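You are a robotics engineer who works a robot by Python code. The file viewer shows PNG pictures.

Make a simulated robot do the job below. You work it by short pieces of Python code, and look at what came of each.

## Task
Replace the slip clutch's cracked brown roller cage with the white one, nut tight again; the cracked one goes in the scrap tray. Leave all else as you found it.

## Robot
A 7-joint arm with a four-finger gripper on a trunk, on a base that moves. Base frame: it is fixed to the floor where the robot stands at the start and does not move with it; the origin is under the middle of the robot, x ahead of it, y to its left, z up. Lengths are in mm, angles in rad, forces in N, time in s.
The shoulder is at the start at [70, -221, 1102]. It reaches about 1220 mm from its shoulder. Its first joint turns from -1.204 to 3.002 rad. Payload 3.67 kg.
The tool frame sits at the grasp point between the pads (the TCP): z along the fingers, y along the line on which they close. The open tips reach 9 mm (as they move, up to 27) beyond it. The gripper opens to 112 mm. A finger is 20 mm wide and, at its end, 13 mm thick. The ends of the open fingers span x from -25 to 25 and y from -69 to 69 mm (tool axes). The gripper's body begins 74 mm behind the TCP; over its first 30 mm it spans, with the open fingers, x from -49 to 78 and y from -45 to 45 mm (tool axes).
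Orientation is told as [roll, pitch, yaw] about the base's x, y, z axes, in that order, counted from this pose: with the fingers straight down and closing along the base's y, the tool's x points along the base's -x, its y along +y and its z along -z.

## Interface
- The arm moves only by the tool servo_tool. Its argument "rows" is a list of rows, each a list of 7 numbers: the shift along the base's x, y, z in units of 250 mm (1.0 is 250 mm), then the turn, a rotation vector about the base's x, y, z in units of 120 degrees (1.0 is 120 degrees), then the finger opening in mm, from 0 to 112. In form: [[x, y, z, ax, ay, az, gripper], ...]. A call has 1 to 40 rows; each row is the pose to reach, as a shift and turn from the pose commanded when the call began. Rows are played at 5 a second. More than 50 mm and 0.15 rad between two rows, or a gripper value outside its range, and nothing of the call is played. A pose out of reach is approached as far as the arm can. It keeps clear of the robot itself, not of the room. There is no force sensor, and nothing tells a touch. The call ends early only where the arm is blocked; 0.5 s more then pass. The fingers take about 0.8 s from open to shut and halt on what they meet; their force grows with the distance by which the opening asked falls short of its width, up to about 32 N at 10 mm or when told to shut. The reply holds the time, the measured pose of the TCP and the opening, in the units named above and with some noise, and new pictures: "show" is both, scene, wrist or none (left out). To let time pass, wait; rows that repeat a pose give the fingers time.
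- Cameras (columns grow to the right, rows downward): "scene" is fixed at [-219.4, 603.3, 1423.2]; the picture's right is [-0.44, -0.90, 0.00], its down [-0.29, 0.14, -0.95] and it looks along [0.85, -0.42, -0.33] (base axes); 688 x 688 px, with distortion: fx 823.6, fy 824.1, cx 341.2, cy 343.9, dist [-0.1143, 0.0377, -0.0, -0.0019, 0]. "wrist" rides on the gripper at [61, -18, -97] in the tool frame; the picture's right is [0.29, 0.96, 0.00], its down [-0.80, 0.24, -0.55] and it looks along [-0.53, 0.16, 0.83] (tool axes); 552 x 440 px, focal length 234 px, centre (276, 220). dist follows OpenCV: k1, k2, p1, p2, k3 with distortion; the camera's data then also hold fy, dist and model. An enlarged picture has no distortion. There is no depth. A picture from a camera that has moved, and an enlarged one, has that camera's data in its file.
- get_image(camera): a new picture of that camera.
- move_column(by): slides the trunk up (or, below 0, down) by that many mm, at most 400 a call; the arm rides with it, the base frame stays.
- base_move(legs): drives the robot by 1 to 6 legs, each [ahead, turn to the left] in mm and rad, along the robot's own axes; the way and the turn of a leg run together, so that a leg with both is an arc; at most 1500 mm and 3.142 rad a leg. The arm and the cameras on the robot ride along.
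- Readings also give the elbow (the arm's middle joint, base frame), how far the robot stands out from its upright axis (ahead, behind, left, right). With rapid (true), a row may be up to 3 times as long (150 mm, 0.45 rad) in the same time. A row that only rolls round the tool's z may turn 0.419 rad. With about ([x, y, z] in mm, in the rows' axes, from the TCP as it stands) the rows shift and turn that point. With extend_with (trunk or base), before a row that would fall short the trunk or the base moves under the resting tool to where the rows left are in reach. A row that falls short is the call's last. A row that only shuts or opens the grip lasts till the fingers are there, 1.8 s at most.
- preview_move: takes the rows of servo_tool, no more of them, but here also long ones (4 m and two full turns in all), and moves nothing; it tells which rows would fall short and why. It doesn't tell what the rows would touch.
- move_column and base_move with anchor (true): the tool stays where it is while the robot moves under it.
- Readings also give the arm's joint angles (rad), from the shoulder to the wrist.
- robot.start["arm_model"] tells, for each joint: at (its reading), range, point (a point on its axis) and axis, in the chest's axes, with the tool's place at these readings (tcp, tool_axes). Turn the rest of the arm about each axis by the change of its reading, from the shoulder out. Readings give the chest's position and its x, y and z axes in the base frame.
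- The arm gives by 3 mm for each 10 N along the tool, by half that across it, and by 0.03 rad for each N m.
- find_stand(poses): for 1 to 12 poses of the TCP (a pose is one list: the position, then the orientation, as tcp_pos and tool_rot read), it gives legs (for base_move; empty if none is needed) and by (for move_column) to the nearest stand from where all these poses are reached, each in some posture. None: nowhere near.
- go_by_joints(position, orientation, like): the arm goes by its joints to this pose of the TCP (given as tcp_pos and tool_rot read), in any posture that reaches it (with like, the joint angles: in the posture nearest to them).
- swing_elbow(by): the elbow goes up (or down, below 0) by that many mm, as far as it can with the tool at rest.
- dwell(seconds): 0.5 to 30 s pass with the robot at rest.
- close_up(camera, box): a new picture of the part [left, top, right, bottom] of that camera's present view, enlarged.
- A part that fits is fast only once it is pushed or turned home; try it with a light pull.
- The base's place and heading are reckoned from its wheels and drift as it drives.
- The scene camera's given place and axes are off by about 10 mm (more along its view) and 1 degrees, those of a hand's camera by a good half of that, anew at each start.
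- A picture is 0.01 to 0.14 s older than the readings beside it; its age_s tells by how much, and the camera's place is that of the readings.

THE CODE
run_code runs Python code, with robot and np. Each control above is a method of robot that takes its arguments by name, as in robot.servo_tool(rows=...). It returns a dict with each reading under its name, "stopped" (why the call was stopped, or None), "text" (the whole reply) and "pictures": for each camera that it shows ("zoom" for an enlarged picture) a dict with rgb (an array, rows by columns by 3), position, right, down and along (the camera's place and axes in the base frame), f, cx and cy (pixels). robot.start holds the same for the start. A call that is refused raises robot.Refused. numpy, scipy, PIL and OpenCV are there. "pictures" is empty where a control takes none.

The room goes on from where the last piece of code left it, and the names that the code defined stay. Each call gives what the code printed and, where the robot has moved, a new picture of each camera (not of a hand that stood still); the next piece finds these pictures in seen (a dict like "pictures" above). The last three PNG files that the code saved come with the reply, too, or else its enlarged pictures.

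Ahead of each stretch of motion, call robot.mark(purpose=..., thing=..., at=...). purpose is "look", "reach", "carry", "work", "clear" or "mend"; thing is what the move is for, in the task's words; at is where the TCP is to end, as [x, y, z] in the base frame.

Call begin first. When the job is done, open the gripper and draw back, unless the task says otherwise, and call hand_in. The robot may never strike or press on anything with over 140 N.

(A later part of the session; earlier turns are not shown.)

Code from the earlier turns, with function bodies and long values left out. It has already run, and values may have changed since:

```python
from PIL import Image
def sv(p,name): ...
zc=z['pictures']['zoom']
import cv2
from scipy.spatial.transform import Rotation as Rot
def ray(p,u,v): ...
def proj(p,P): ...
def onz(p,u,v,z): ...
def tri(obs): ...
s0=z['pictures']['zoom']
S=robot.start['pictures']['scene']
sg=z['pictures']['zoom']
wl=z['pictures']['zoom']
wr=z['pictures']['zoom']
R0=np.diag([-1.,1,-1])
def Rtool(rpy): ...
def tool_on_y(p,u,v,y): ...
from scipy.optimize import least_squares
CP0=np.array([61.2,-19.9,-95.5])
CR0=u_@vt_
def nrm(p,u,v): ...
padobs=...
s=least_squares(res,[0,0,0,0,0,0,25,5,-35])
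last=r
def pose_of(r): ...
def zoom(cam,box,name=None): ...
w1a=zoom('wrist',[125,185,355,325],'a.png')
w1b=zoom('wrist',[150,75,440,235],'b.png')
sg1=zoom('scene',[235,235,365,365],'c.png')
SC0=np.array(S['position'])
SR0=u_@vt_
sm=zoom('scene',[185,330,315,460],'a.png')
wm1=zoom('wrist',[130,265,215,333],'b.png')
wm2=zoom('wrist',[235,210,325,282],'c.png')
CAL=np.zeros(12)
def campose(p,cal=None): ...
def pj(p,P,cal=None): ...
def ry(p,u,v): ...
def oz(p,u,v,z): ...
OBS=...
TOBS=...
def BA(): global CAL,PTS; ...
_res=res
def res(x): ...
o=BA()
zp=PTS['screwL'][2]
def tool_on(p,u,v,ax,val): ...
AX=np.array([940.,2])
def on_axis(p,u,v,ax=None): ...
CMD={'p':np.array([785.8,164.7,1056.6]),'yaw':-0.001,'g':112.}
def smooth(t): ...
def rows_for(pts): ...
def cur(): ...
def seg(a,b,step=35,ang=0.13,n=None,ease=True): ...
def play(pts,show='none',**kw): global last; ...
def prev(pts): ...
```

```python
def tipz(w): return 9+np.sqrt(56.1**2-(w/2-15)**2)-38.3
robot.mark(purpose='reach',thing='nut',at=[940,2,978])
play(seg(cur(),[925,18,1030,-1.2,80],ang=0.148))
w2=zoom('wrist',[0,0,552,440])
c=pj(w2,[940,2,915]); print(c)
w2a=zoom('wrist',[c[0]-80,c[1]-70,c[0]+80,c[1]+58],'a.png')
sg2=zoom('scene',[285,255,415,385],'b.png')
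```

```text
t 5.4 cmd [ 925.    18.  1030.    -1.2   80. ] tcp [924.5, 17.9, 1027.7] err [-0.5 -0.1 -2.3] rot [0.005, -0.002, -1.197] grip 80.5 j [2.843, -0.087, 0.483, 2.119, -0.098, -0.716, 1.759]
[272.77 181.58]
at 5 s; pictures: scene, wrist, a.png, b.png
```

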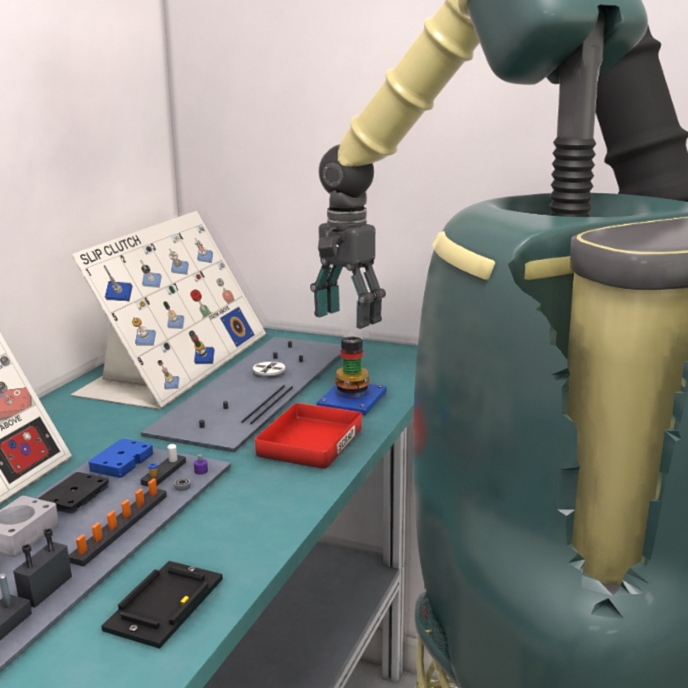

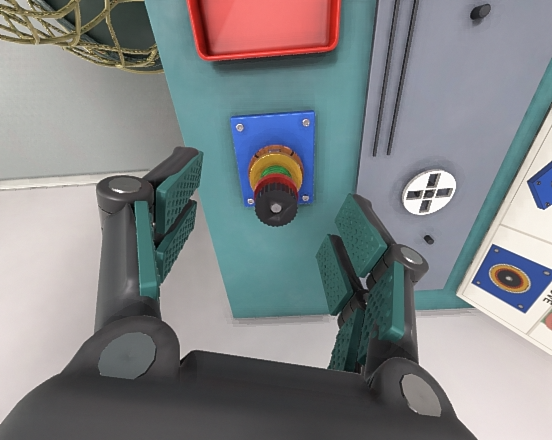

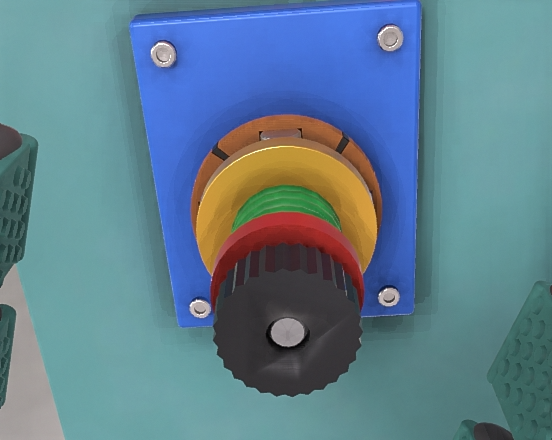

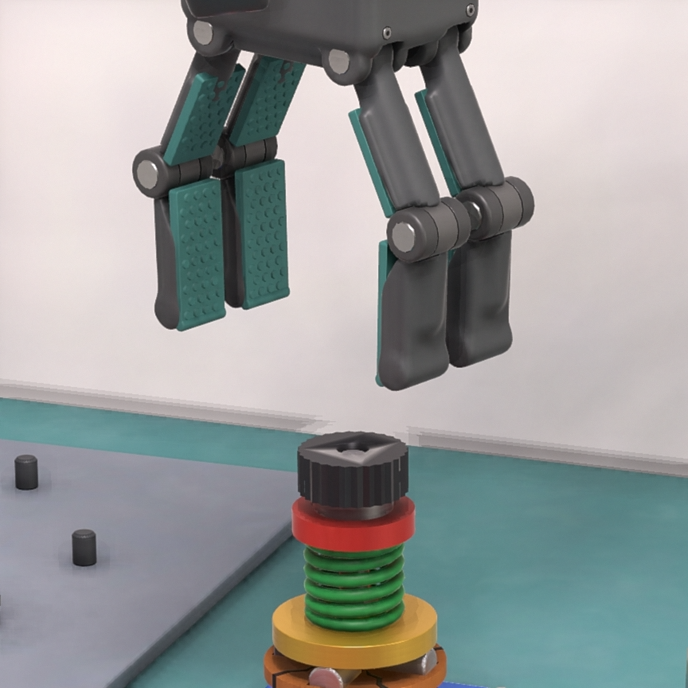

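```python
w2b=zoom('wrist',[365,135,505,247],'a.png')
w2c=zoom('wrist',[390,0,500,88],'b.png')
w2d=zoom('wrist',[140,130,410,346],'c.png')
```

```text
at 5 s; pictures: a.png, b.png, c.png
```

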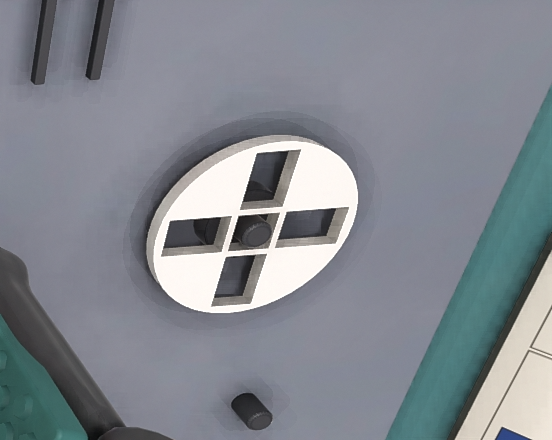

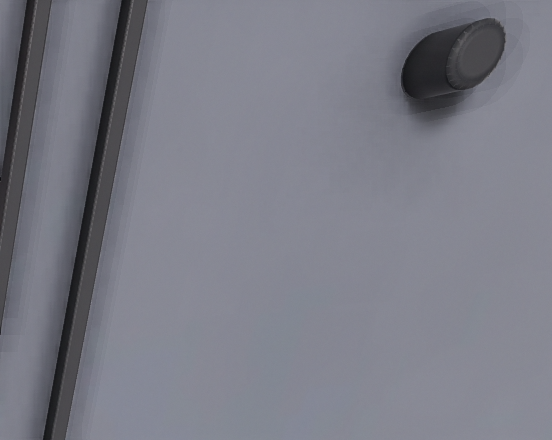

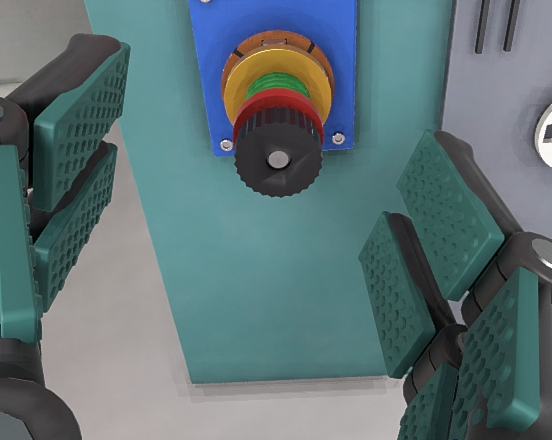

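```python
OBS+=[('screwL',w2a,(390,38)),('screwF',w2a,(163,54)),('screwR',w2a,(200,308)),('screwF',zc,(399.5,506)),('screwR',zc,(506,392)),
('cpeg',w2b,(257.5,234)),('peg4',w2b,(260.5,420.5)),('peg2',w2c,(481,52)),('nut',w2a,(287.5,333)),('nut',zc,(339,118))]
for uv in [(128,46),(122,116),(116,147),(110,200)]: print(tool_on(w2d,*uv,1,-40.2))
for uv in [(427,131),(397,185),(383,213),(360,256)]: print(tool_on(w2d,*uv,1,40.2))
print(tipz(80.5))
t80=tipz(80.5)
TOBS+=[(sg2,(181,331),(25,40.2,t80)),(sg2,(226,318),(5,40.2,t80)),(sg2,(247,308),(-5,40.2,t80)),(sg2,(289,296),(-25,40.2,t80))]
o=BA(); print(o.fun[34:])
print(oz(w2a,388,296,PTS['screwL'][2]))
```

```text
[ 25.54 -40.2   17.93]
[  4.51 -40.2   21.34]
[ -4.02 -40.2   18.81]
[-23.43 -40.2   19.79]
[24.67 40.2  19.5 ]
[ 5.58 40.2  20.52]
[-4.88 40.2  20.16]
[-23.46  40.2   20.53]
20.796382104898555
cost 2178.9986190300333 142 wrist [ 9.44  7.27 -1.26] [1.03 0.05 0.84] scene [-59.05 -22.1    9.96] [0.02 0.47 1.78]
bear [763.91 355.34 854.22]
cpeg [1126.26   85.76  861.13]
mc1 [850.73 249.23 845.93]
mc2 [805.23 269.75 847.09]
nut [941.9    2.52 964.01]
peg1 [950.22 274.91 856.41]
peg2 [1009.8   214.83  856.12]
peg3 [1211.66   48.05  856.27]
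peg4 [1181.39   15.17  856.33]
purp [798.44 317.92 873.04]
raila0 [934.26 210.31 851.1 ]
railb0 [921.92 198.86 851.75]
screwF [885.03  11.29 864.87]
screwL [941.03  56.66 862.25]
screwR [940.95 -53.33 869.03]
[ -0.74   1.6    0.81   0.8    0.81   0.02 -17.42  -2.24  11.44   3.6
  -0.93   0.02  -4.27   0.59   0.53   0.46  16.97  16.92  -7.92 -11.56
   1.9   -1.23   1.62  -4.11  -1.42  -0.73  -1.15  -0.66  -0.76  -1.05
  -0.61  -0.91  -0.47  -0.25  -0.43  -0.6    0.08   0.04   0.07   0.1
   0.24   0.16   0.2    0.34  -0.21  -0.15  -0.17  -0.28   2.66  -0.08
  -1.75   1.32   1.89  -1.78  -1.98   0.53   1.97  -0.91  20.45  -2.39
 -38.69  12.67   0.98  -1.58   1.48  -1.27   2.28  -0.86  -4.9    1.6
  -2.71   0.7   -2.52   0.99  -2.24   0.03   2.11  -2.27   3.63  -0.69
   3.74  -0.58   4.19   0.67   4.89   0.56  -4.92  -1.84   0.83   0.02
   0.45   1.73   0.29  -1.85  -2.52  -0.08   1.93   2.48   0.99  -1.67
  17.38   0.05   3.04 -19.27   0.64  -0.81  -0.06   0.24]
[997.65 -11.78 862.25]
at 5 s; pictures: none, as the robot has not moved
```

```python
OBS=[(('peg3',)+ob[1:]) if (ob[0]=='peg4' and ob[1] is w2b) else ob for ob in OBS]
CAL=np.array([8.8,4.2,-1.3,0,0.006,0,0,-10,-2,0.01,0.007,0])
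o=BA(); print(o.fun[34:])
s4=oz(w2a,388,296,PTS['screwL'][2]); print(s4,(s4+PTS['screwF'])/2,(PTS['screwL']+PTS['screwR'])/2)
print(oz(w2a,287.5,332,PTS['nut'][2]-2))
```

```text
cost 38.752949104915245 142 wrist [ 9.29  4.23 -0.99] [0.06 0.08 0.08] scene [-7.57 -9.41 -3.42] [ 0.74  0.16 -0.01]
bear [766.19 353.27 867.76]
cpeg [1110.2    88.98  874.2 ]
mc1 [847.86 248.7  858.09]
mc2 [804.43 269.76 859.41]
nut [943.62   1.52 962.27]
peg1 [942.83 270.32 870.02]
peg2 [996.96 212.24 869.96]
peg3 [1181.8    47.96  869.98]
peg4 [1142.13   10.8   869.99]
purp [798.88 316.02 885.07]
raila0 [927.15 208.71 862.76]
railb0 [915.15 197.97 863.07]
screwF [888.46  11.09 866.38]
screwL [939.88  57.14 866.18]
screwR [947.46 -55.03 866.41]
[ 0.16  0.69 -0.08 -0.06  0.09 -0.22  0.12  0.17  0.04 -0.3  -0.05  0.34
 -0.31  0.55  0.34  0.18  0.04  0.12  0.19 -0.42  0.32  0.16 -0.09  0.64
 -0.68 -0.35 -0.55 -0.32 -0.36 -0.51 -0.29 -0.44 -0.1  -0.05 -0.09 -0.13
  0.59  0.3   0.52  0.73  0.64  0.44  0.55  0.92  0.13  0.09  0.11  0.18
  0.11 -0.21 -0.05  0.03 -0.38  0.3  -0.05  0.01 -0.36  0.16  0.14  0.26
 -0.31  0.07 -0.18 -0.25 -0.38  0.27 -0.53  0.18 -1.53  0.73  0.28 -0.26
  0.3  -0.01  0.23 -1.04  0.32 -0.69  0.74  0.22  0.33 -0.38  0.51  0.52
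  0.67 -0.27 -0.63 -0.78 -0.28  0.72  0.16 -0.01  0.43 -0.07 -0.31 -0.41
  0.1   0.33  0.4  -0.38 -0.12 -0.44  0.45  0.13  0.17 -0.15 -0.03  0.02]
[998.74  -8.78 866.18] [943.6    1.16 866.28] [943.67   1.05 866.3 ]
[944.43   1.04 960.27]
at 5 s; pictures: none, as the robot has not moved
```

```python
play(seg(cur(),[943.7,1.2,1000,-2.3,56],ang=0.148))
w3=zoom('wrist',[0,0,552,440])
c=pj(w3,[943.7,1.2,915]); print(c)
w3a=zoom('wrist',[c[0]-95,c[1]-70,c[0]+95,c[1]+82],'a.png')
sg3=zoom('scene',[295,285,410,400],'b.png')
```

```text
t 8.2 cmd [ 943.7    1.2 1000.    -2.3   56. ] tcp [943.6, 3.1, 999.7] err [-0.1  1.9 -0.3] rot [0.001, 0.002, -2.298] grip 56.3 j [2.848, -0.246, 0.342, 2.114, 0.197, -0.675, 2.543]
[270.95 172.74]
at 8 s; pictures: scene, wrist, a.png, b.png
```

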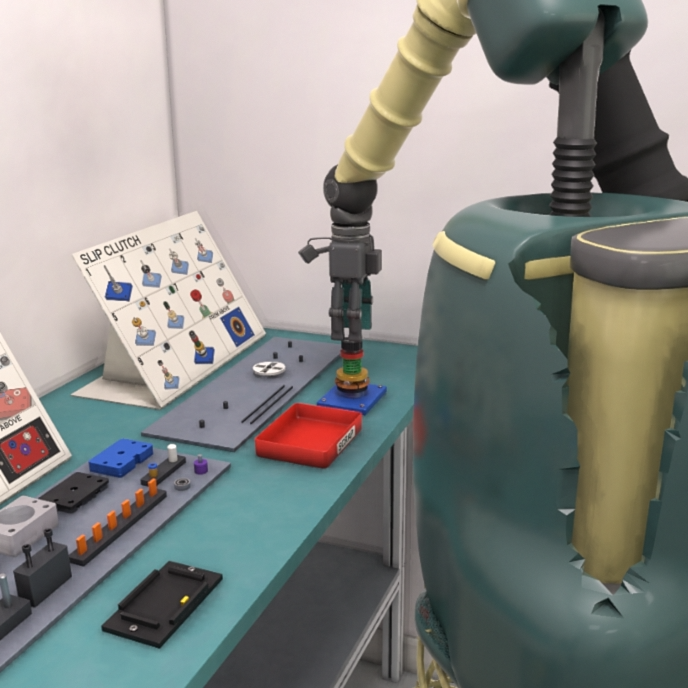

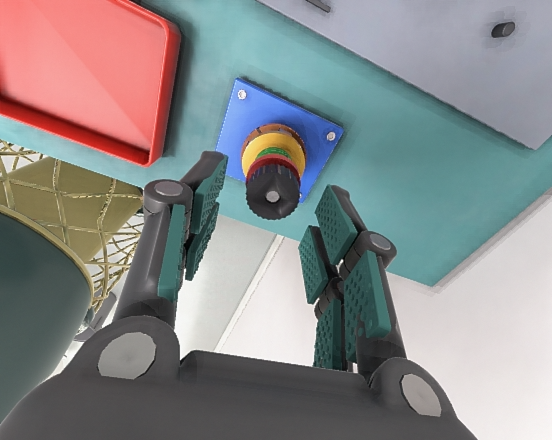

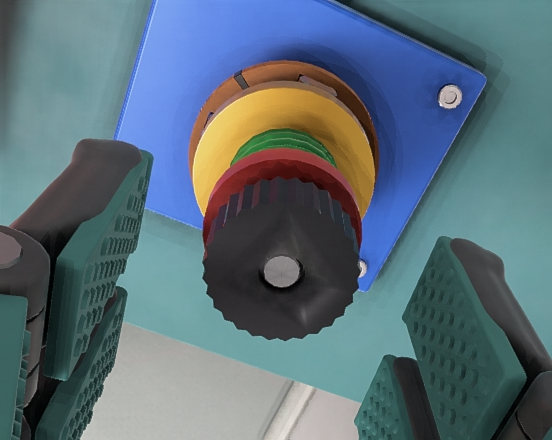

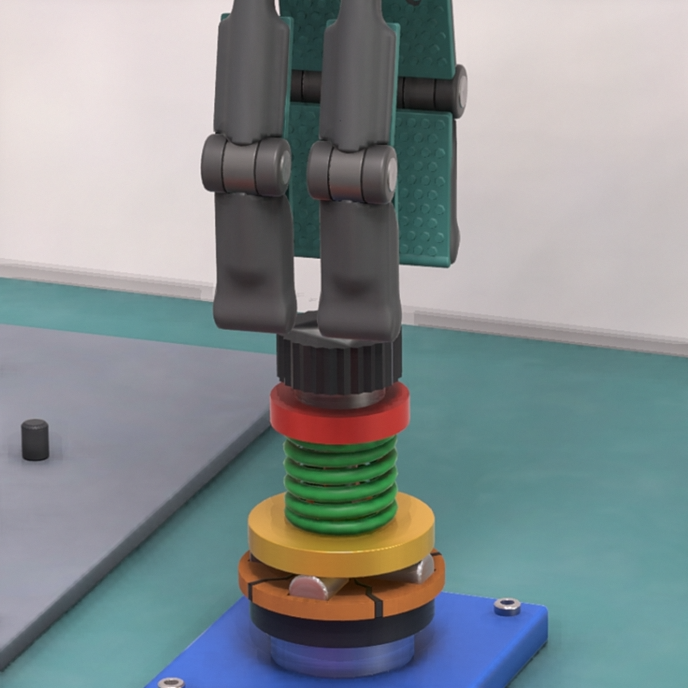

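```python
for p in (wl,w1a,w2a,w3a):
    Rc=np.array([p['right'],p['down'],p['along']]).T
    print(p['Rt'].T@(p['position']-p['tp']), Rot.from_matrix(p['Rt'].T@Rc@CR0.T).as_rotvec()*1000)
am=robot.start['arm_model']
def fk(r):
    q=np.array(r['joint angles']); P=np.array(am['tcp'],float); R=np.array(am['tool_axes'],float).T
    for i in range(6,-1,-1):
        Ri=Rot.from_rotvec(np.array(am['axis'][i])/np.linalg.norm(am['axis'][i])*(q[i]-am['at'][i])).as_matrix(); o=np.array(am['point'][i])
        P=o+Ri@(P-o); R=Ri@R
    Rc=np.array(r['chest axes']).T
    return np.array(r['chest position'])+Rc@P,Rc@R
print(fk(last)[0],last['tcp_pos'],last['chest position'])
w3b=zoom('wrist',[215,70,355,182],'a.png')
w3c=zoom('wrist',[227,160,319,233],'b.png')
w3d=zoom('wrist',[455,0,547,73],'c.png')
```

```text
[ 61.2  -19.9  -95.52] [-0.02  0.01  0.03]
[ 61.66 -18.73 -95.22] [-0.18 -0.94 -2.83]
[ 59.83 -17.54 -96.81] [-0.27  2.31  0.29]
[ 59.56 -17.13 -95.9 ] [ 0.11 -1.01 -1.09]
[943.25   2.41 998.58] [943.6, 3.1, 999.7] [378.6, -1.1, 1102.1]
at 8 s; pictures: a.png, b.png, c.png
```

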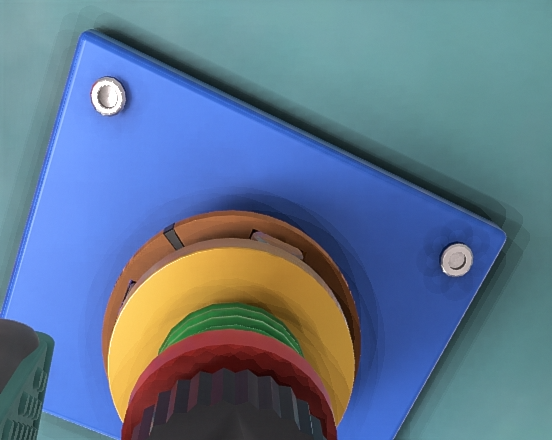

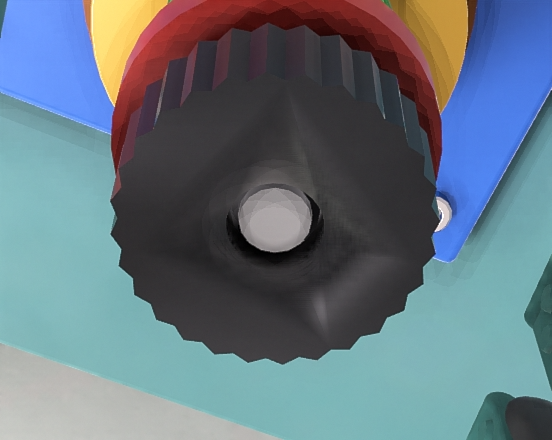

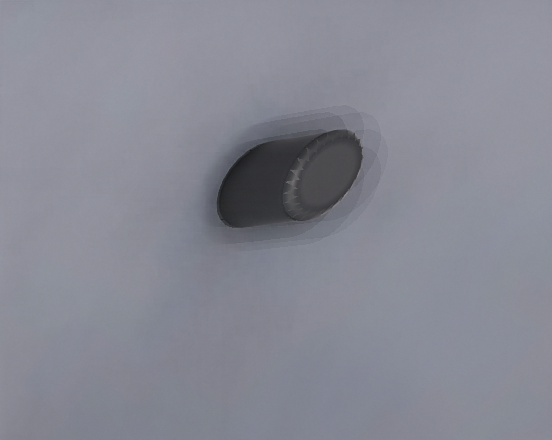

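```python
CPN=np.array([61.,-18,-97])
def hand_from_cam(p):
    Rc=np.array([p['right'],p['down'],p['along']]).T; u_,s_,vt_=np.linalg.svd(Rc); Rc=u_@vt_
    Rt=Rc@CR0.T; return p['position']-Rt@CPN,Rt
for p in (wl,w1a,w2a,w3a):
    t_,R_=hand_from_cam(p); print(t_,p['tp'],Rot.from_matrix(R_@R0.T).as_euler('xyz')*1000)
OBS+=[('screwL',w3b,(108.5,96)),('screw4',w3b,(457.5,259)),('screw4',w2a,(388,296)),('nut',w3c,(274.5,214)),('peg4',w3d,(330,173))]
o=BA(); print(o.fun[34:])
```

```text
[ 406.    166.5  1055.02] [ 406.2  168.4 1056.5] [ 1.02  0.01 -0.03]
[ 785.18  164.16 1054.88] [ 785.8  164.7 1056.6] [ 1.18 -0.94  0.83]
[ 925.28   17.19 1027.38] [ 924.5   17.9 1027.7] [    5.27     0.31 -1197.27]
[943.29   1.35 998.66] [943.6   3.1 999.7] [    0.89     0.99 -2296.91]
cost 50.3217975566317 158 wrist [ 9.57  3.94 -0.68] [-0.04 -0.13  0.01] scene [-13.81 -10.63  -3.92] [0.79 0.05 0.17]
bear [766.74 354.42 866.35]
cpeg [1113.58   89.63  873.19]
mc1 [849.04 249.62 856.76]
mc2 [805.35 270.65 858.01]
nut [945.69   1.76 961.01]
peg1 [944.67 271.62 868.76]
peg2 [999.12 213.38 868.71]
peg3 [1186.57   48.29  868.7 ]
peg4 [1147.22   10.61  868.65]
purp [799.59 317.08 883.81]
raila0 [928.89 209.65 861.55]
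railb0 [916.83 198.83 861.83]
screw4 [1001.4    -9.41  863.87]
screwF [890.2   11.16 865.12]
screwL [941.68  57.53 865.15]
screwR [949.6  -55.16 865.26]
[-0.01  0.86 -0.09  0.26  0.23 -0.3   0.23 -0.3   0.21 -0.42 -0.22  0.27
 -0.22  0.11  0.46 -0.   -0.24  0.92  0.36 -0.63  0.4   0.01  0.06  0.57
 -0.69 -0.36 -0.57 -0.33 -0.37 -0.52 -0.31 -0.46 -0.11 -0.06 -0.1  -0.15
  0.57  0.29  0.5   0.7   0.62  0.43  0.53  0.89  0.12  0.08  0.1   0.16
  0.05 -0.49 -0.09  0.06 -0.19  0.15 -0.09  0.02 -0.18  0.08  0.28  0.43
 -0.18  0.23 -0.01 -0.05  0.92  0.15 -1.12  1.27  0.21  0.01 -0.03 -0.08
 -0.08  0.1  -0.1   0.88 -0.27 -0.13 -1.54  0.5   0.37 -0.42  0.43 -0.14
  0.46 -1.1   0.73 -0.85  0.66 -0.05  0.24 -0.61  0.43  0.32  0.58 -0.43
 -1.15 -0.89 -0.33  0.77  0.04  0.16  0.33  0.37 -0.88  1.37  1.46  0.23
 -1.65 -1.79  0.66 -0.1  -0.45  0.17  0.21 -0.56 -0.08 -0.21  0.83  0.24
  0.26  0.05 -0.03 -0.28]
at 8 s; pictures: none, as the robot has not moved
```

```python
def setpose(ps,ref):
    t_,R_=hand_from_cam(ref)
    for p in ps: p['tp'],p['Rt']=t_,R_
setpose([sg,wl,wr],wl); setpose([w1a,w1b,sg1,wm1,wm2],w1a); setpose([w2,w2a,w2b,w2c,w2d,sg2],w2a); setpose([w3,w3a,w3b,w3c,w3d,sg3],w3a)
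def hand():
    return hand_from_cam(robot.get_image(camera='wrist')['pictures']['wrist'])
def zoom(cam,box,name=None):
    p=robot.close_up(camera=cam,box=[float(b) for b in box])['pictures']['zoom']
    p['cam']=cam; p['grip']=last['grip_width']
    p['tp'],p['Rt']=hand_from_cam(p) if cam=='wrist' else hand()
    if name: sv(p,name)
    return p
def zat(cam,P,half,name=None):
    if cam=='wrist':
        q=robot.get_image(camera='wrist')['pictures']['wrist']; q['cam']='wrist'; q['tp'],q['Rt']=hand_from_cam(q)
        c=pj(q,P); hx,hy=half,half*440/552; Wd,Ht=552,440
    else:
        C,R=campose({'cam':'scene'}); c_=(np.array(P,float)-C)@R
        c=proj(S,SC0+SR0@c_); hx=hy=half; Wd=Ht=688
    c[0]=np.clip(c[0],hx,Wd-hx); c[1]=np.clip(c[1],hy,Ht-hy)
    return zoom(cam,[c[0]-hx,c[1]-hy,c[0]+hx,c[1]+hy],name)
t56=tipz(56.3)
TOBS+=[(sg3,(449,268),(-25,28.1,t56))]
o=BA()
print('nut in tool',w3a['Rt'].T@(PTS['nut']-w3a['tp']))
def draw(p,items,name,scale=1):
    im=np.ascontiguousarray(p['rgb']).copy()
    if scale!=1: im=cv2.resize(im,None,fx=scale,fy=scale,interpolation=cv2.INTER_CUBIC)
    for P,col in items:
        uv=pj(p,np.atleast_2d(P))*scale-0.5
        if len(uv)==1: cv2.circle(im,tuple((uv[0]*16).astype(int)),48,col,1,cv2.LINE_AA,4)
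        else: cv2.polylines(im,[(uv*16).astype(np.int32)],False,col,1,cv2.LINE_AA,4)
    Image.fromarray(im).save(name)
def circ(c,r,n=72):
    a=np.linspace(0,2*np.pi,n+1); return np.array(c,float)+np.stack([r*np.cos(a),r*np.sin(a),0*a],1)
def pads(p,w=None):
    w=p['grip'] if w is None else w; t=tipz(w); out=[]
    for sy in (1,-1):
        for sx in (1,-1):
            P=np.array([[5*sx,sy*w/2,t],[25*sx,sy*w/2,t],[25*sx,sy*w/2,t-45],[5*sx,sy*w/2,t-45],[5*sx,sy*w/2,t]])
            out.append((p['tp']+P@p['Rt'].T,(255,0,255)))
    return out
draw(sg3,pads(sg3)+[(circ(PTS['nut'],17.5),(255,255,0))],'a.png')
w3e=zoom('wrist',[170,135,380,303])
draw(w3e,pads(w3e)+[(circ(PTS['nut'],17.5),(255,255,0))],'b.png',2)
```

```text
cost 46.99991528901837 160 wrist [ 9.59  4.13 -0.76] [ 0.03 -0.12  0.05] scene [-14.5  -11.04  -6.03] [0.72 0.01 0.18]
bear [766.38 353.45 865.11]
cpeg [1113.14   88.8   872.5 ]
mc1 [848.66 248.68 855.74]
mc2 [804.98 269.69 856.92]
nut [945.78   0.78 960.24]
peg1 [944.06 270.7  867.95]
peg2 [998.94 212.54 867.9 ]
peg3 [1186.15   47.47  867.94]
peg4 [1146.71    9.79  867.9 ]
purp [799.21 316.15 882.65]
raila0 [928.45 208.75 860.65]
railb0 [916.39 197.93 860.94]
screw4 [1001.27  -10.29  863.07]
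screwF [890.07  10.18 864.33]
screwL [941.59  56.52 864.26]
screwR [949.46 -56.09 864.6 ]
nut in tool [ 1.19  2.21 38.42]
at 8 s; pictures: a.png, b.png
```

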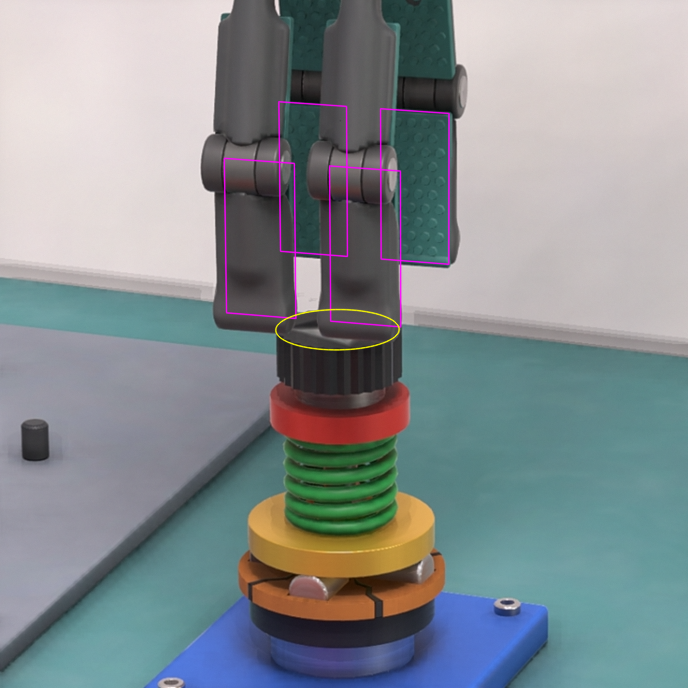

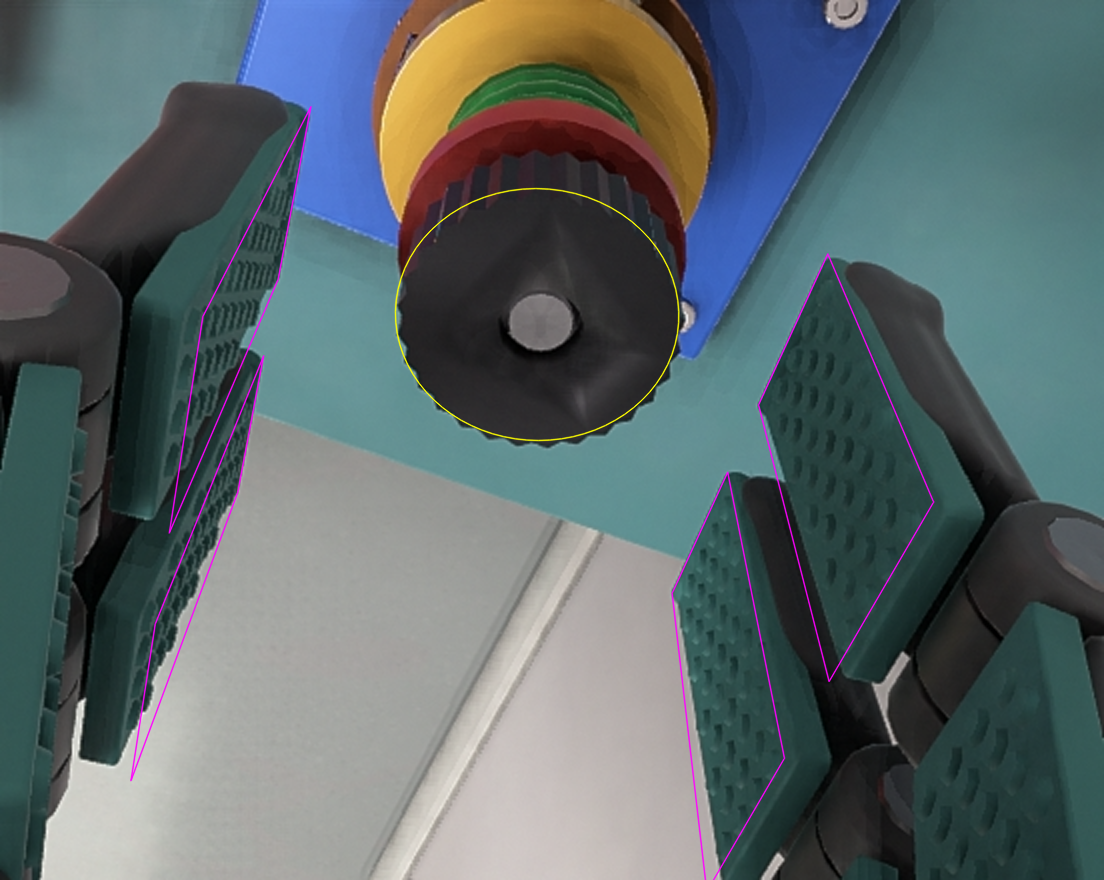

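```python
padobs=padobs[:8]
o=BA(); print('nut in tool',w3a['Rt'].T@(PTS['nut']-w3a['tp']))
P=oz(w3c,274.5,214,PTS['nut'][2]); print(P, w3a['Rt'].T@(P-w3a['tp']))
pts=seg(cur(),[945.7,0.6,977,-2.55,46],n=4)
pts+=[[945.7,0.6,977,-2.55,20]]*2
play(pts)
print(hand())
w4=zat('wrist',[945.7,0.6,935],95,'a.png'); sg4=zat('scene',[945.7,0.6,935],57,'b.png')
```

```text
cost 20.870180739998133 150 wrist [10.1   3.88 -0.78] [-0.02 -0.23 -0.01] scene [-15.38 -12.05  -7.01] [ 0.74 -0.05  0.22]
bear [766.05 353.48 865.21]
cpeg [1113.26   89.07  872.76]
mc1 [848.47 248.77 855.85]
mc2 [804.76 269.75 857.  ]
nut [945.88   0.9  960.21]
peg1 [943.86 270.87 868.19]
peg2 [998.81 212.69 868.13]
peg3 [1186.53   47.75  868.18]
peg4 [1146.79   10.08  868.15]
purp [798.91 316.19 882.75]
raila0 [928.34 208.9  860.8 ]
railb0 [916.29 198.07 861.08]
screw4 [1001.42  -10.14  863.37]
screwF [890.18  10.25 864.34]
screwL [941.67  56.62 864.33]
screwR [949.7  -56.04 864.62]
nut in tool [ 1.34  2.2  38.45]
[946.53   1.48 960.21] [ 2.21  2.31 38.45]
t 10.3 cmd [945.7    0.6  977.    -2.55  20.  ] tcp [945.9, -0.4, 975.0] err [ 0.2 -1.  -2. ] rot [-0.001, -0.001, -2.553] grip 33.9 j [2.808, -0.253, 0.337, 2.117, 0.197, -0.635, 2.796]
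(array([944.93,  -0.05, 975.82]), array([[ 0.83,  0.56, -0.  ],
       [ 0.56, -0.83,  0.  ],
       [-0.  , -0.  , -1.  ]]))
at 10 s; pictures: scene, wrist, a.png, b.png
```

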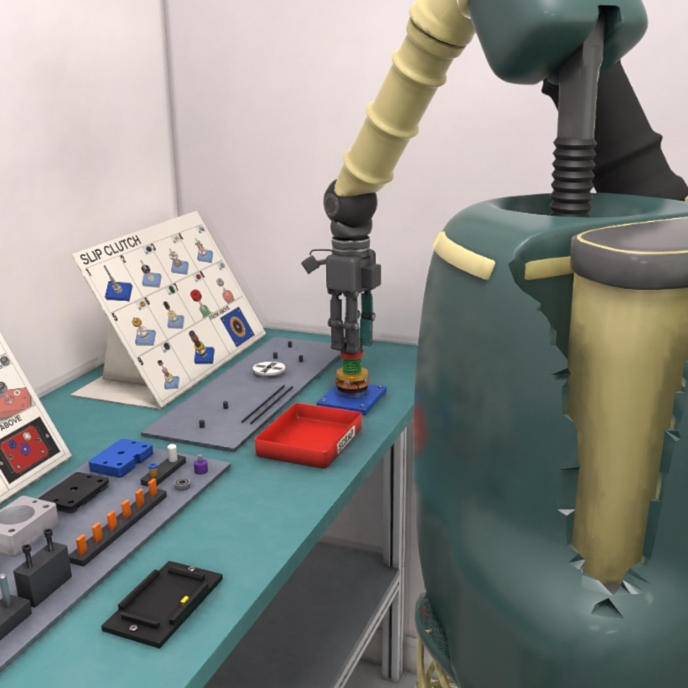

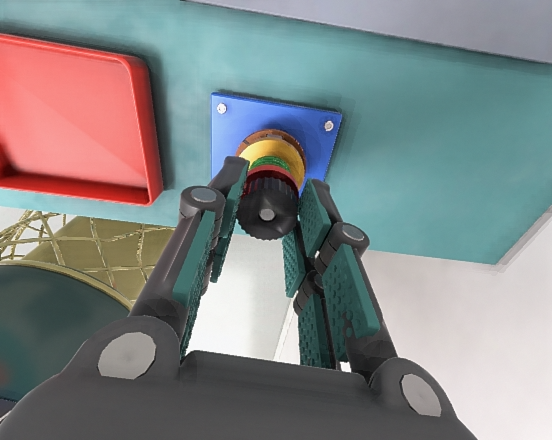

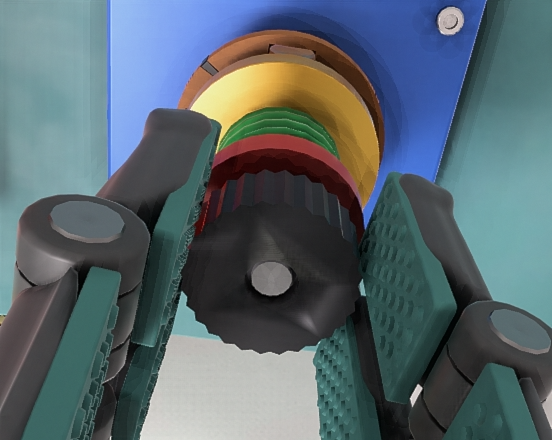

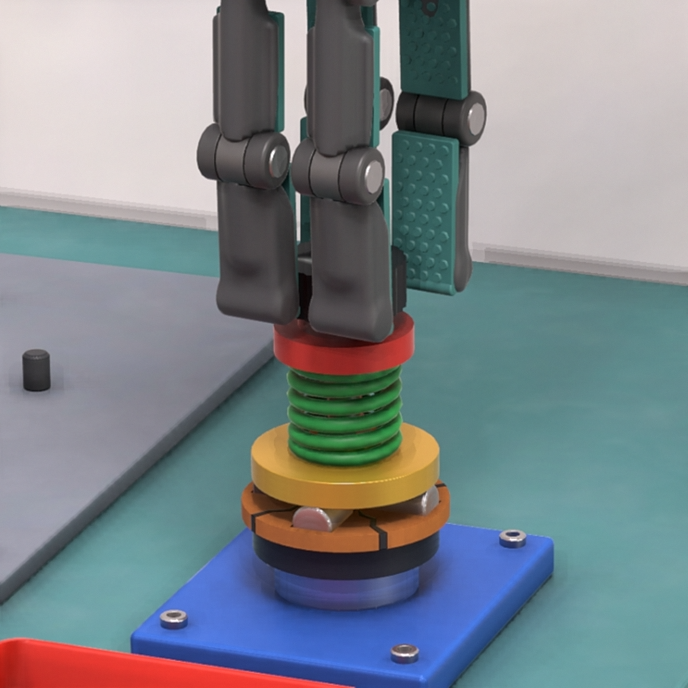

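```python
robot.mark(purpose='work',thing='nut',at=[945.7,0.6,978])
SB=[295,310,410,425]
ref0=zoom('scene',SB); wn0=zoom('wrist',[222,172,314,245])
try:
    play(seg(cur(),[945.7,0.6,978.2,0.45,20],ang=0.36))
except robot.Refused as e:
    print('refused',e)
print(hand()[0])
ref1=zoom('scene',SB); wn1=zoom('wrist',[222,172,314,245])
Image.fromarray(np.hstack([ref0['rgb'],ref1['rgb']])).save('a.png'); Image.fromarray(np.hstack([wn0['rgb'],wn1['rgb']])).save('b.png')
w5=zat('wrist',[945.7,0.6,900],110,'c.png')
```

```text
t 13.2 cmd [945.7    0.6  978.2    0.45  20.  ] tcp [946.9, 0.3, 976.2] err [ 1.2 -0.3 -2. ] rot [-0.001, -0.007, 0.45] grip 33.6 j [2.477, 0.293, 0.777, 2.121, -0.883, -0.883, 0.759]
[946.3   -0.25 977.14]
at 13 s; pictures: scene, wrist, a.png, b.png, c.png
```

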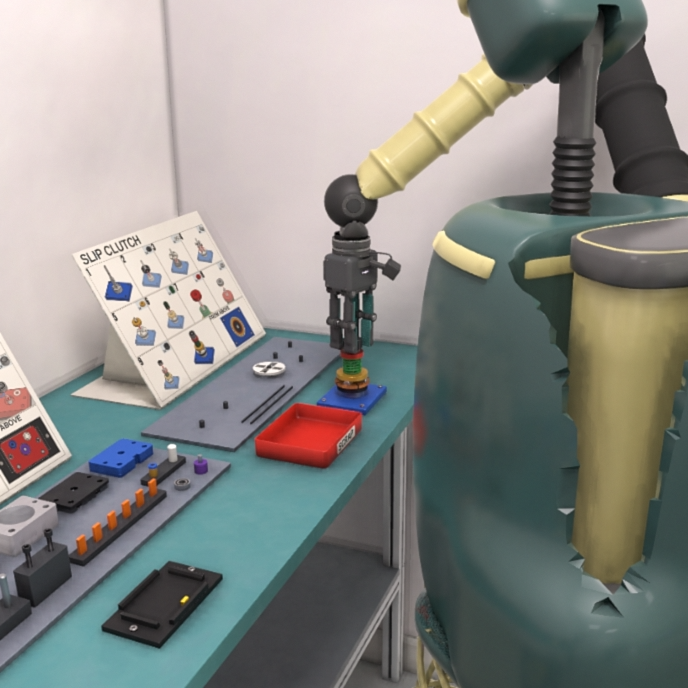

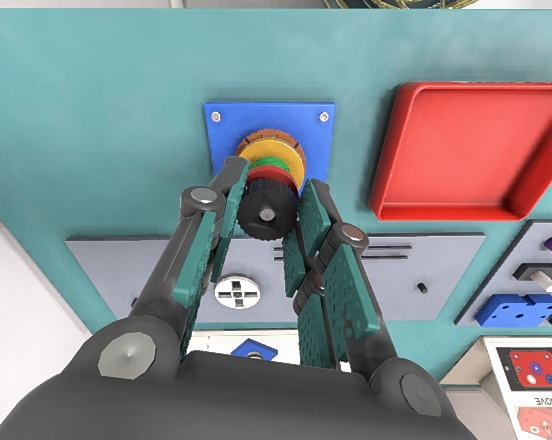

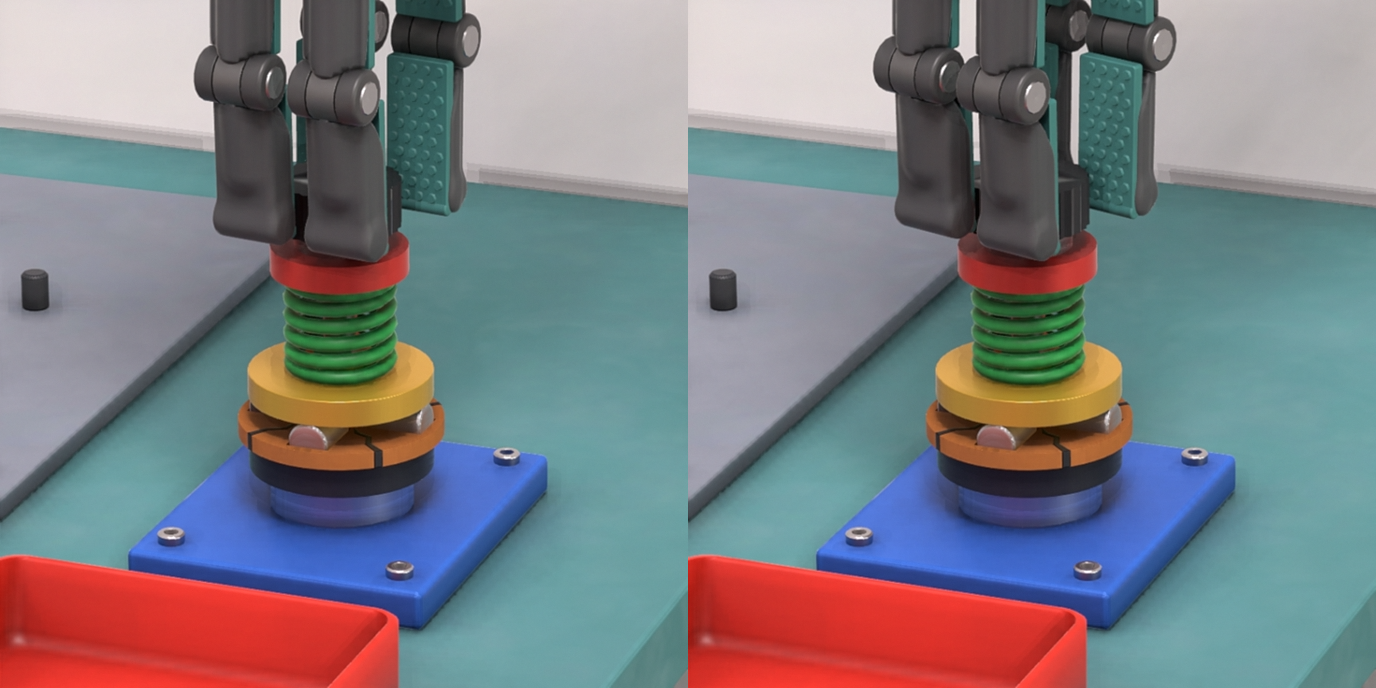

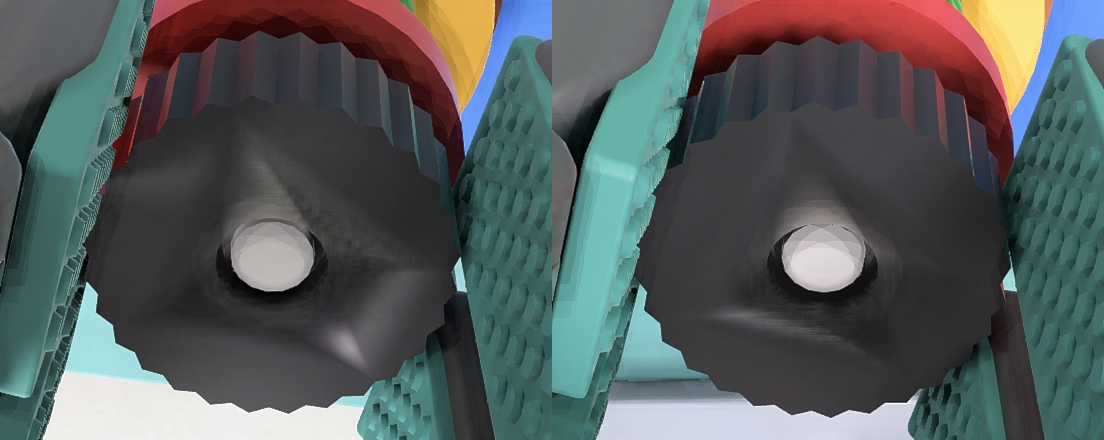

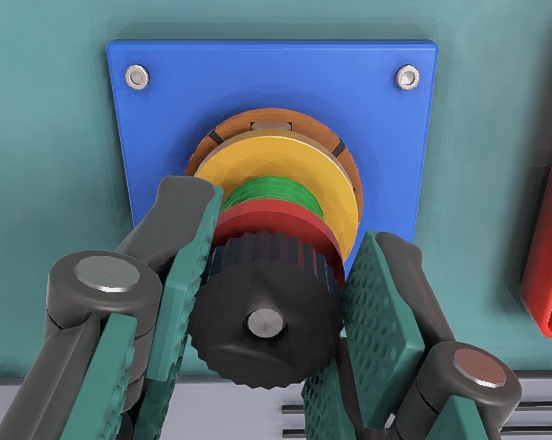

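```python
print(last['elbow'],last['chest position'])
def crop(p,box,k=3):
    l,t,r_,b=box; return cv2.resize(p['rgb'][t:b,l:r_],None,fx=k,fy=k,interpolation=cv2.INTER_CUBIC)
def gam(a,g=0.6): return (255*(a/255.)**g).astype(np.uint8)
Image.fromarray(gam(np.hstack([crop(ref0,(260,150,430,300),4),crop(ref1,(260,150,430,300),4)]))).save('a.png')
Image.fromarray(gam(np.hstack([crop(wn0,(200,195,345,320),4),crop(wn1,(200,195,345,320),4)]))).save('b.png')
def shift(a,b,box,m=15):
    l,t,r_,bt=box
    A=cv2.cvtColor(a['rgb'],cv2.COLOR_RGB2GRAY).astype(np.float32);B=cv2.cvtColor(b['rgb'],cv2.COLOR_RGB2GRAY).astype(np.float32)
    c=cv2.matchTemplate(B[max(t-m,0):bt+m,max(l-m,0):r_+m],A[t:bt,l:r_],cv2.TM_CCOEFF_NORMED)
    y,x=np.unravel_index(c.argmax(),c.shape)
    def sp(v): return 0.5*(v[0]-v[2])/(v[0]-2*v[1]+v[2]) if len(v)==3 else 0
    return np.array([x-min(m,l)+sp(c[y,x-1:x+2]),y-min(m,t)+sp(c[y-1:y+2,x])]),c.max()
print('nut far edge',shift(wn0,wn1,(190,385,350,420)),'shaft',shift(wn0,wn1,(228,245,318,296)),'cap',shift(ref0,ref1,(265,265,415,300)))
w5b=zoom('wrist',[30,200,250,376]); sv(w5b,'c.png')
print(oz(w5b,90,98,858), oz(w5b,0,140,853))
```

```text
[778.8, -350.4, 1485.1] [378.8, -1.4, 1102.9]
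nut far edge (array([-7.12,  3.64]), np.float32(0.9388645)) shaft (array([-1.03,  0.47]), np.float32(0.978824)) cap (array([-0.1 , -0.05]), np.float32(0.9705748))
[1185.83 -111.66  858.  ] [1253.81 -138.73  853.  ]
at 13 s; pictures: a.png, b.png, c.png
```

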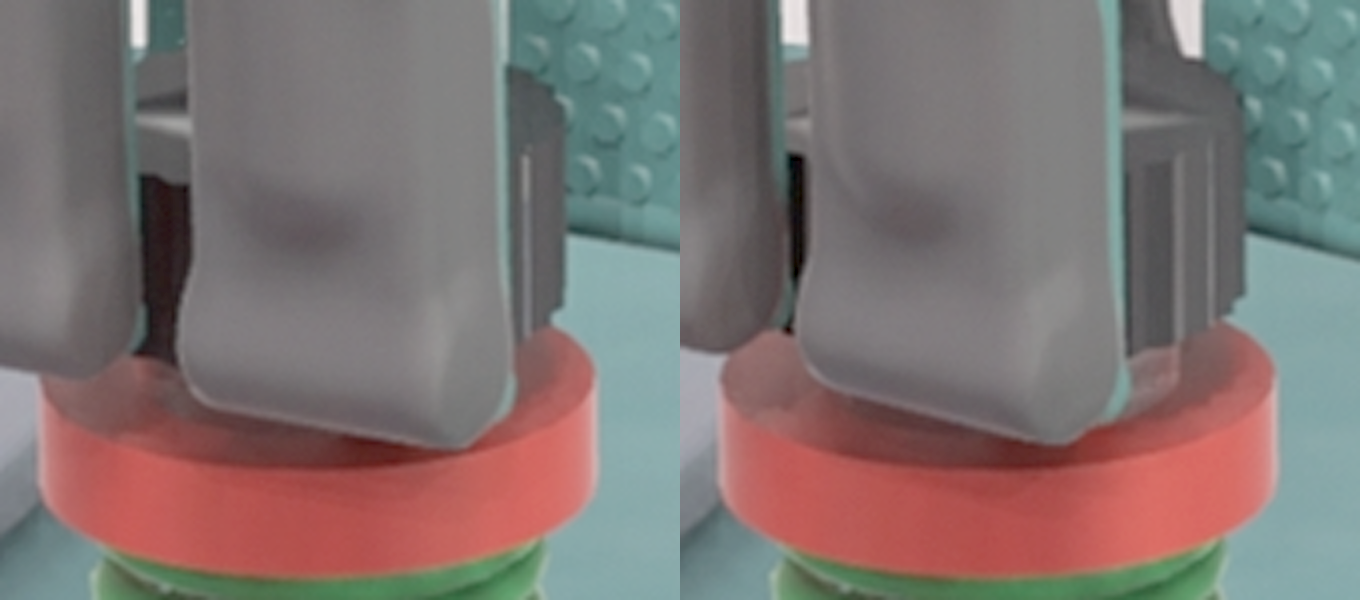

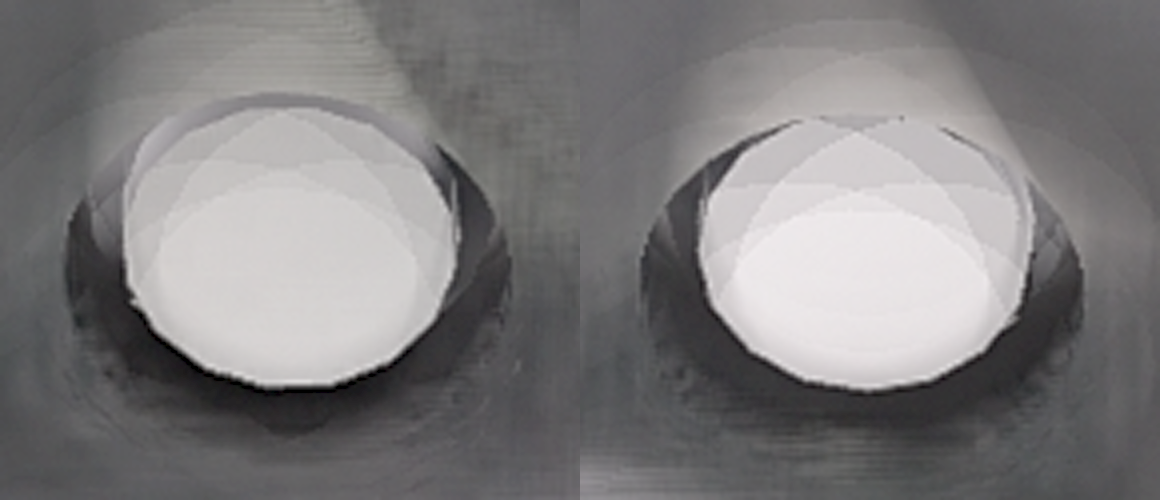

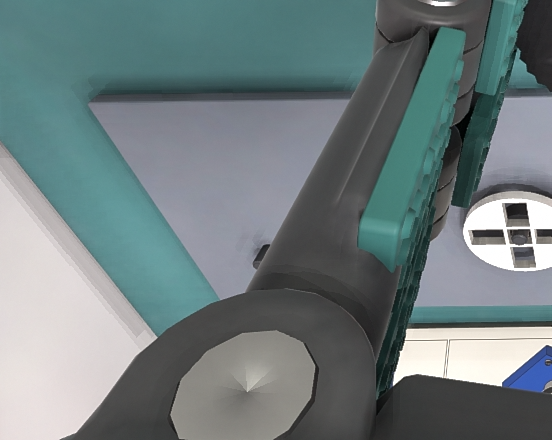

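```python
NH=0.74; nv=np.array([np.cos(NH),np.sin(NH),0]); tv=np.array([np.sin(NH),-np.cos(NH),0])
sf=zoom('scene',[340,560,468,688],'a.png')
sx=zoom('scene',[150,190,420,460],'b.png')
def chain(q):
    pts=[np.array(p,float) for p in am['point']]+[np.array(am['tcp'],float)]; ax=[np.array(a)/np.linalg.norm(a) for a in am['axis']]; R=np.array(am['tool_axes'],float).T
    for i in range(6,-1,-1):
        Ri=Rot.from_rotvec(ax[i]*(q[i]-am['at'][i])).as_matrix(); o=pts[i]
        for k in range(i+1,8): pts[k]=o+Ri@(pts[k]-o)
        for k in range(i+1,7): ax[k]=Ri@ax[k]
        R=Ri@R
    return pts,ax,R
CH=np.array([378.8,-1.4,1102.5])
def simroll(q,dy,n=60):
    q=np.array(q,float)
    for i in range(n):
        pts,ax,R=chain(q); J=np.array([np.concatenate([np.cross(ax[k],pts[7]-pts[k])/1000,ax[k]]) for k in range(7)]).T
        q=q+np.linalg.pinv(J)@np.array([0,0,0,0,0,dy/n])
        if i%15==14: e=chain(q)[0][3]+CH; print(q,e,e@tv)
    return q
simroll([2.808,-0.253,0.337,2.117,0.197,-0.635,2.796],3.0)
simroll(last['joint angles'],3.0)
```

```text
[ 2.75 -0.11  0.43  2.12 -0.12 -0.63  2.33] [ 676.79 -152.23 1565.99] 568.76457210266
[ 2.67  0.04  0.53  2.12 -0.42 -0.67  1.86] [ 711.05 -223.25 1553.05] 644.316693628936
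[ 2.58  0.18  0.65  2.12 -0.68 -0.77  1.34] [ 747.55 -292.72 1523.95] 720.2297908760994
[ 2.47  0.3   0.78  2.11 -0.88 -0.89  0.76] [ 782.08 -352.36 1481.82] 787.5482459914651
[ 2.37  0.39  0.9   2.12 -1.02 -1.    0.11] [ 808.95 -393.25 1438.61] 835.8682990146826
[ 2.27  0.46  1.02  2.12 -1.1  -1.11 -0.57] [ 830.39 -423.44 1395.5 ] 872.6190976745847
[ 2.17  0.5   1.12  2.12 -1.16 -1.2  -1.28] [ 846.68 -442.75 1357.49] 897.8633784064623
[ 2.09  0.53  1.21  2.11 -1.21 -1.28 -2.  ] [ 859.34 -454.75 1324.65] 915.2621232956611
at 13 s; pictures: a.png, b.png
```

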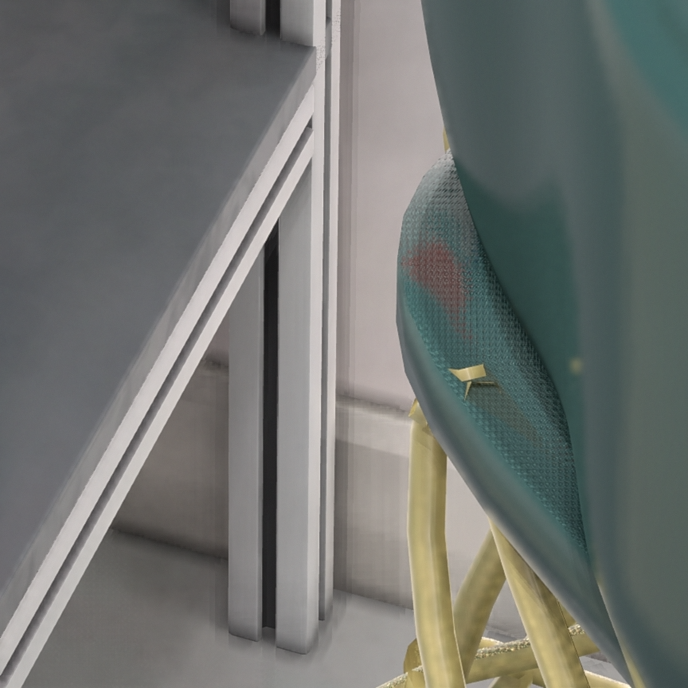

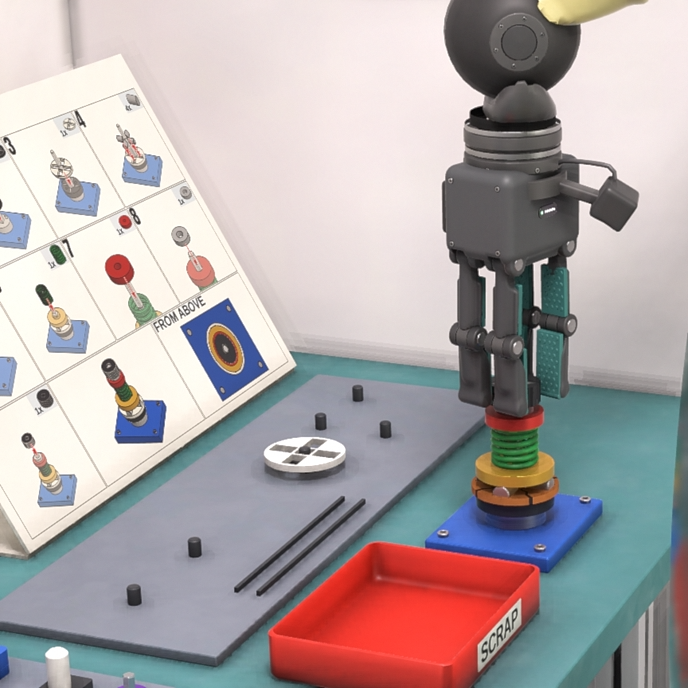

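```python
for uv in [(120,532),(225,560),(410,609),(305,653),(230,634)]:
    P=oz(sf,*uv,0); print(P,'n',P@nv,'t',P@tv)
for uv in [(290,352),(440,368),(670,395)]:
    P=oz(sx,*uv,852); print(P,'n',P@nv,'t',P@tv)
print(robot.start['pictures']['scene']['rgb'].shape)
for uv in [(430,672),(560,688)]:
    P=onz(S,*uv,0); print(P,P@tv)
q=simroll(last['joint angles'],3.8)
```

```text
[1232.06 -163.86    0.  ] n 799.3458375418124 t 951.7684939543088
[1192.63 -199.62    0.  ] n 746.1191283386747 t 951.587947746484
[1125.1  -261.14    0.  ] n 654.7675476733967 t 951.487109679191
[1122.6  -203.26    0.  ] n 691.949180339975 t 907.0529541047979
[1148.85 -178.24    0.  ] n 728.204710680979 t 906.2795006756384
[1390.66   -4.45  852.  ] n 1023.9575042046218 t 940.9955472185554
[1289.55 -101.55  852.  ] n 883.8191825755821 t 944.5180158743651
[1138.89 -238.1   852.  ] n 680.485386745916 t 943.7727003209789
(688, 688, 3)
[1144.11 -316.3     0.  ] 1005.0369234533383
[ 948.42 -566.71    0.  ] 1058.0091319851645
[ 2.34  0.41  0.93  2.12 -1.04 -1.03 -0.07] [ 815.24 -402.8  1426.61] 847.1595874452321
[ 2.21  0.48  1.07  2.12 -1.14 -1.16 -0.95] [ 839.56 -435.21 1374.35] 887.4896421807194
[ 2.11  0.52  1.19  2.11 -1.2  -1.26 -1.86] [ 857.   -453.16 1330.55] 912.5094488384727
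[ 2.02  0.55  1.29  2.11 -1.25 -1.35 -2.77] [ 869.88 -462.9  1294.16] 928.3871759655816
at 13 s; pictures: none, as the robot has not moved
```

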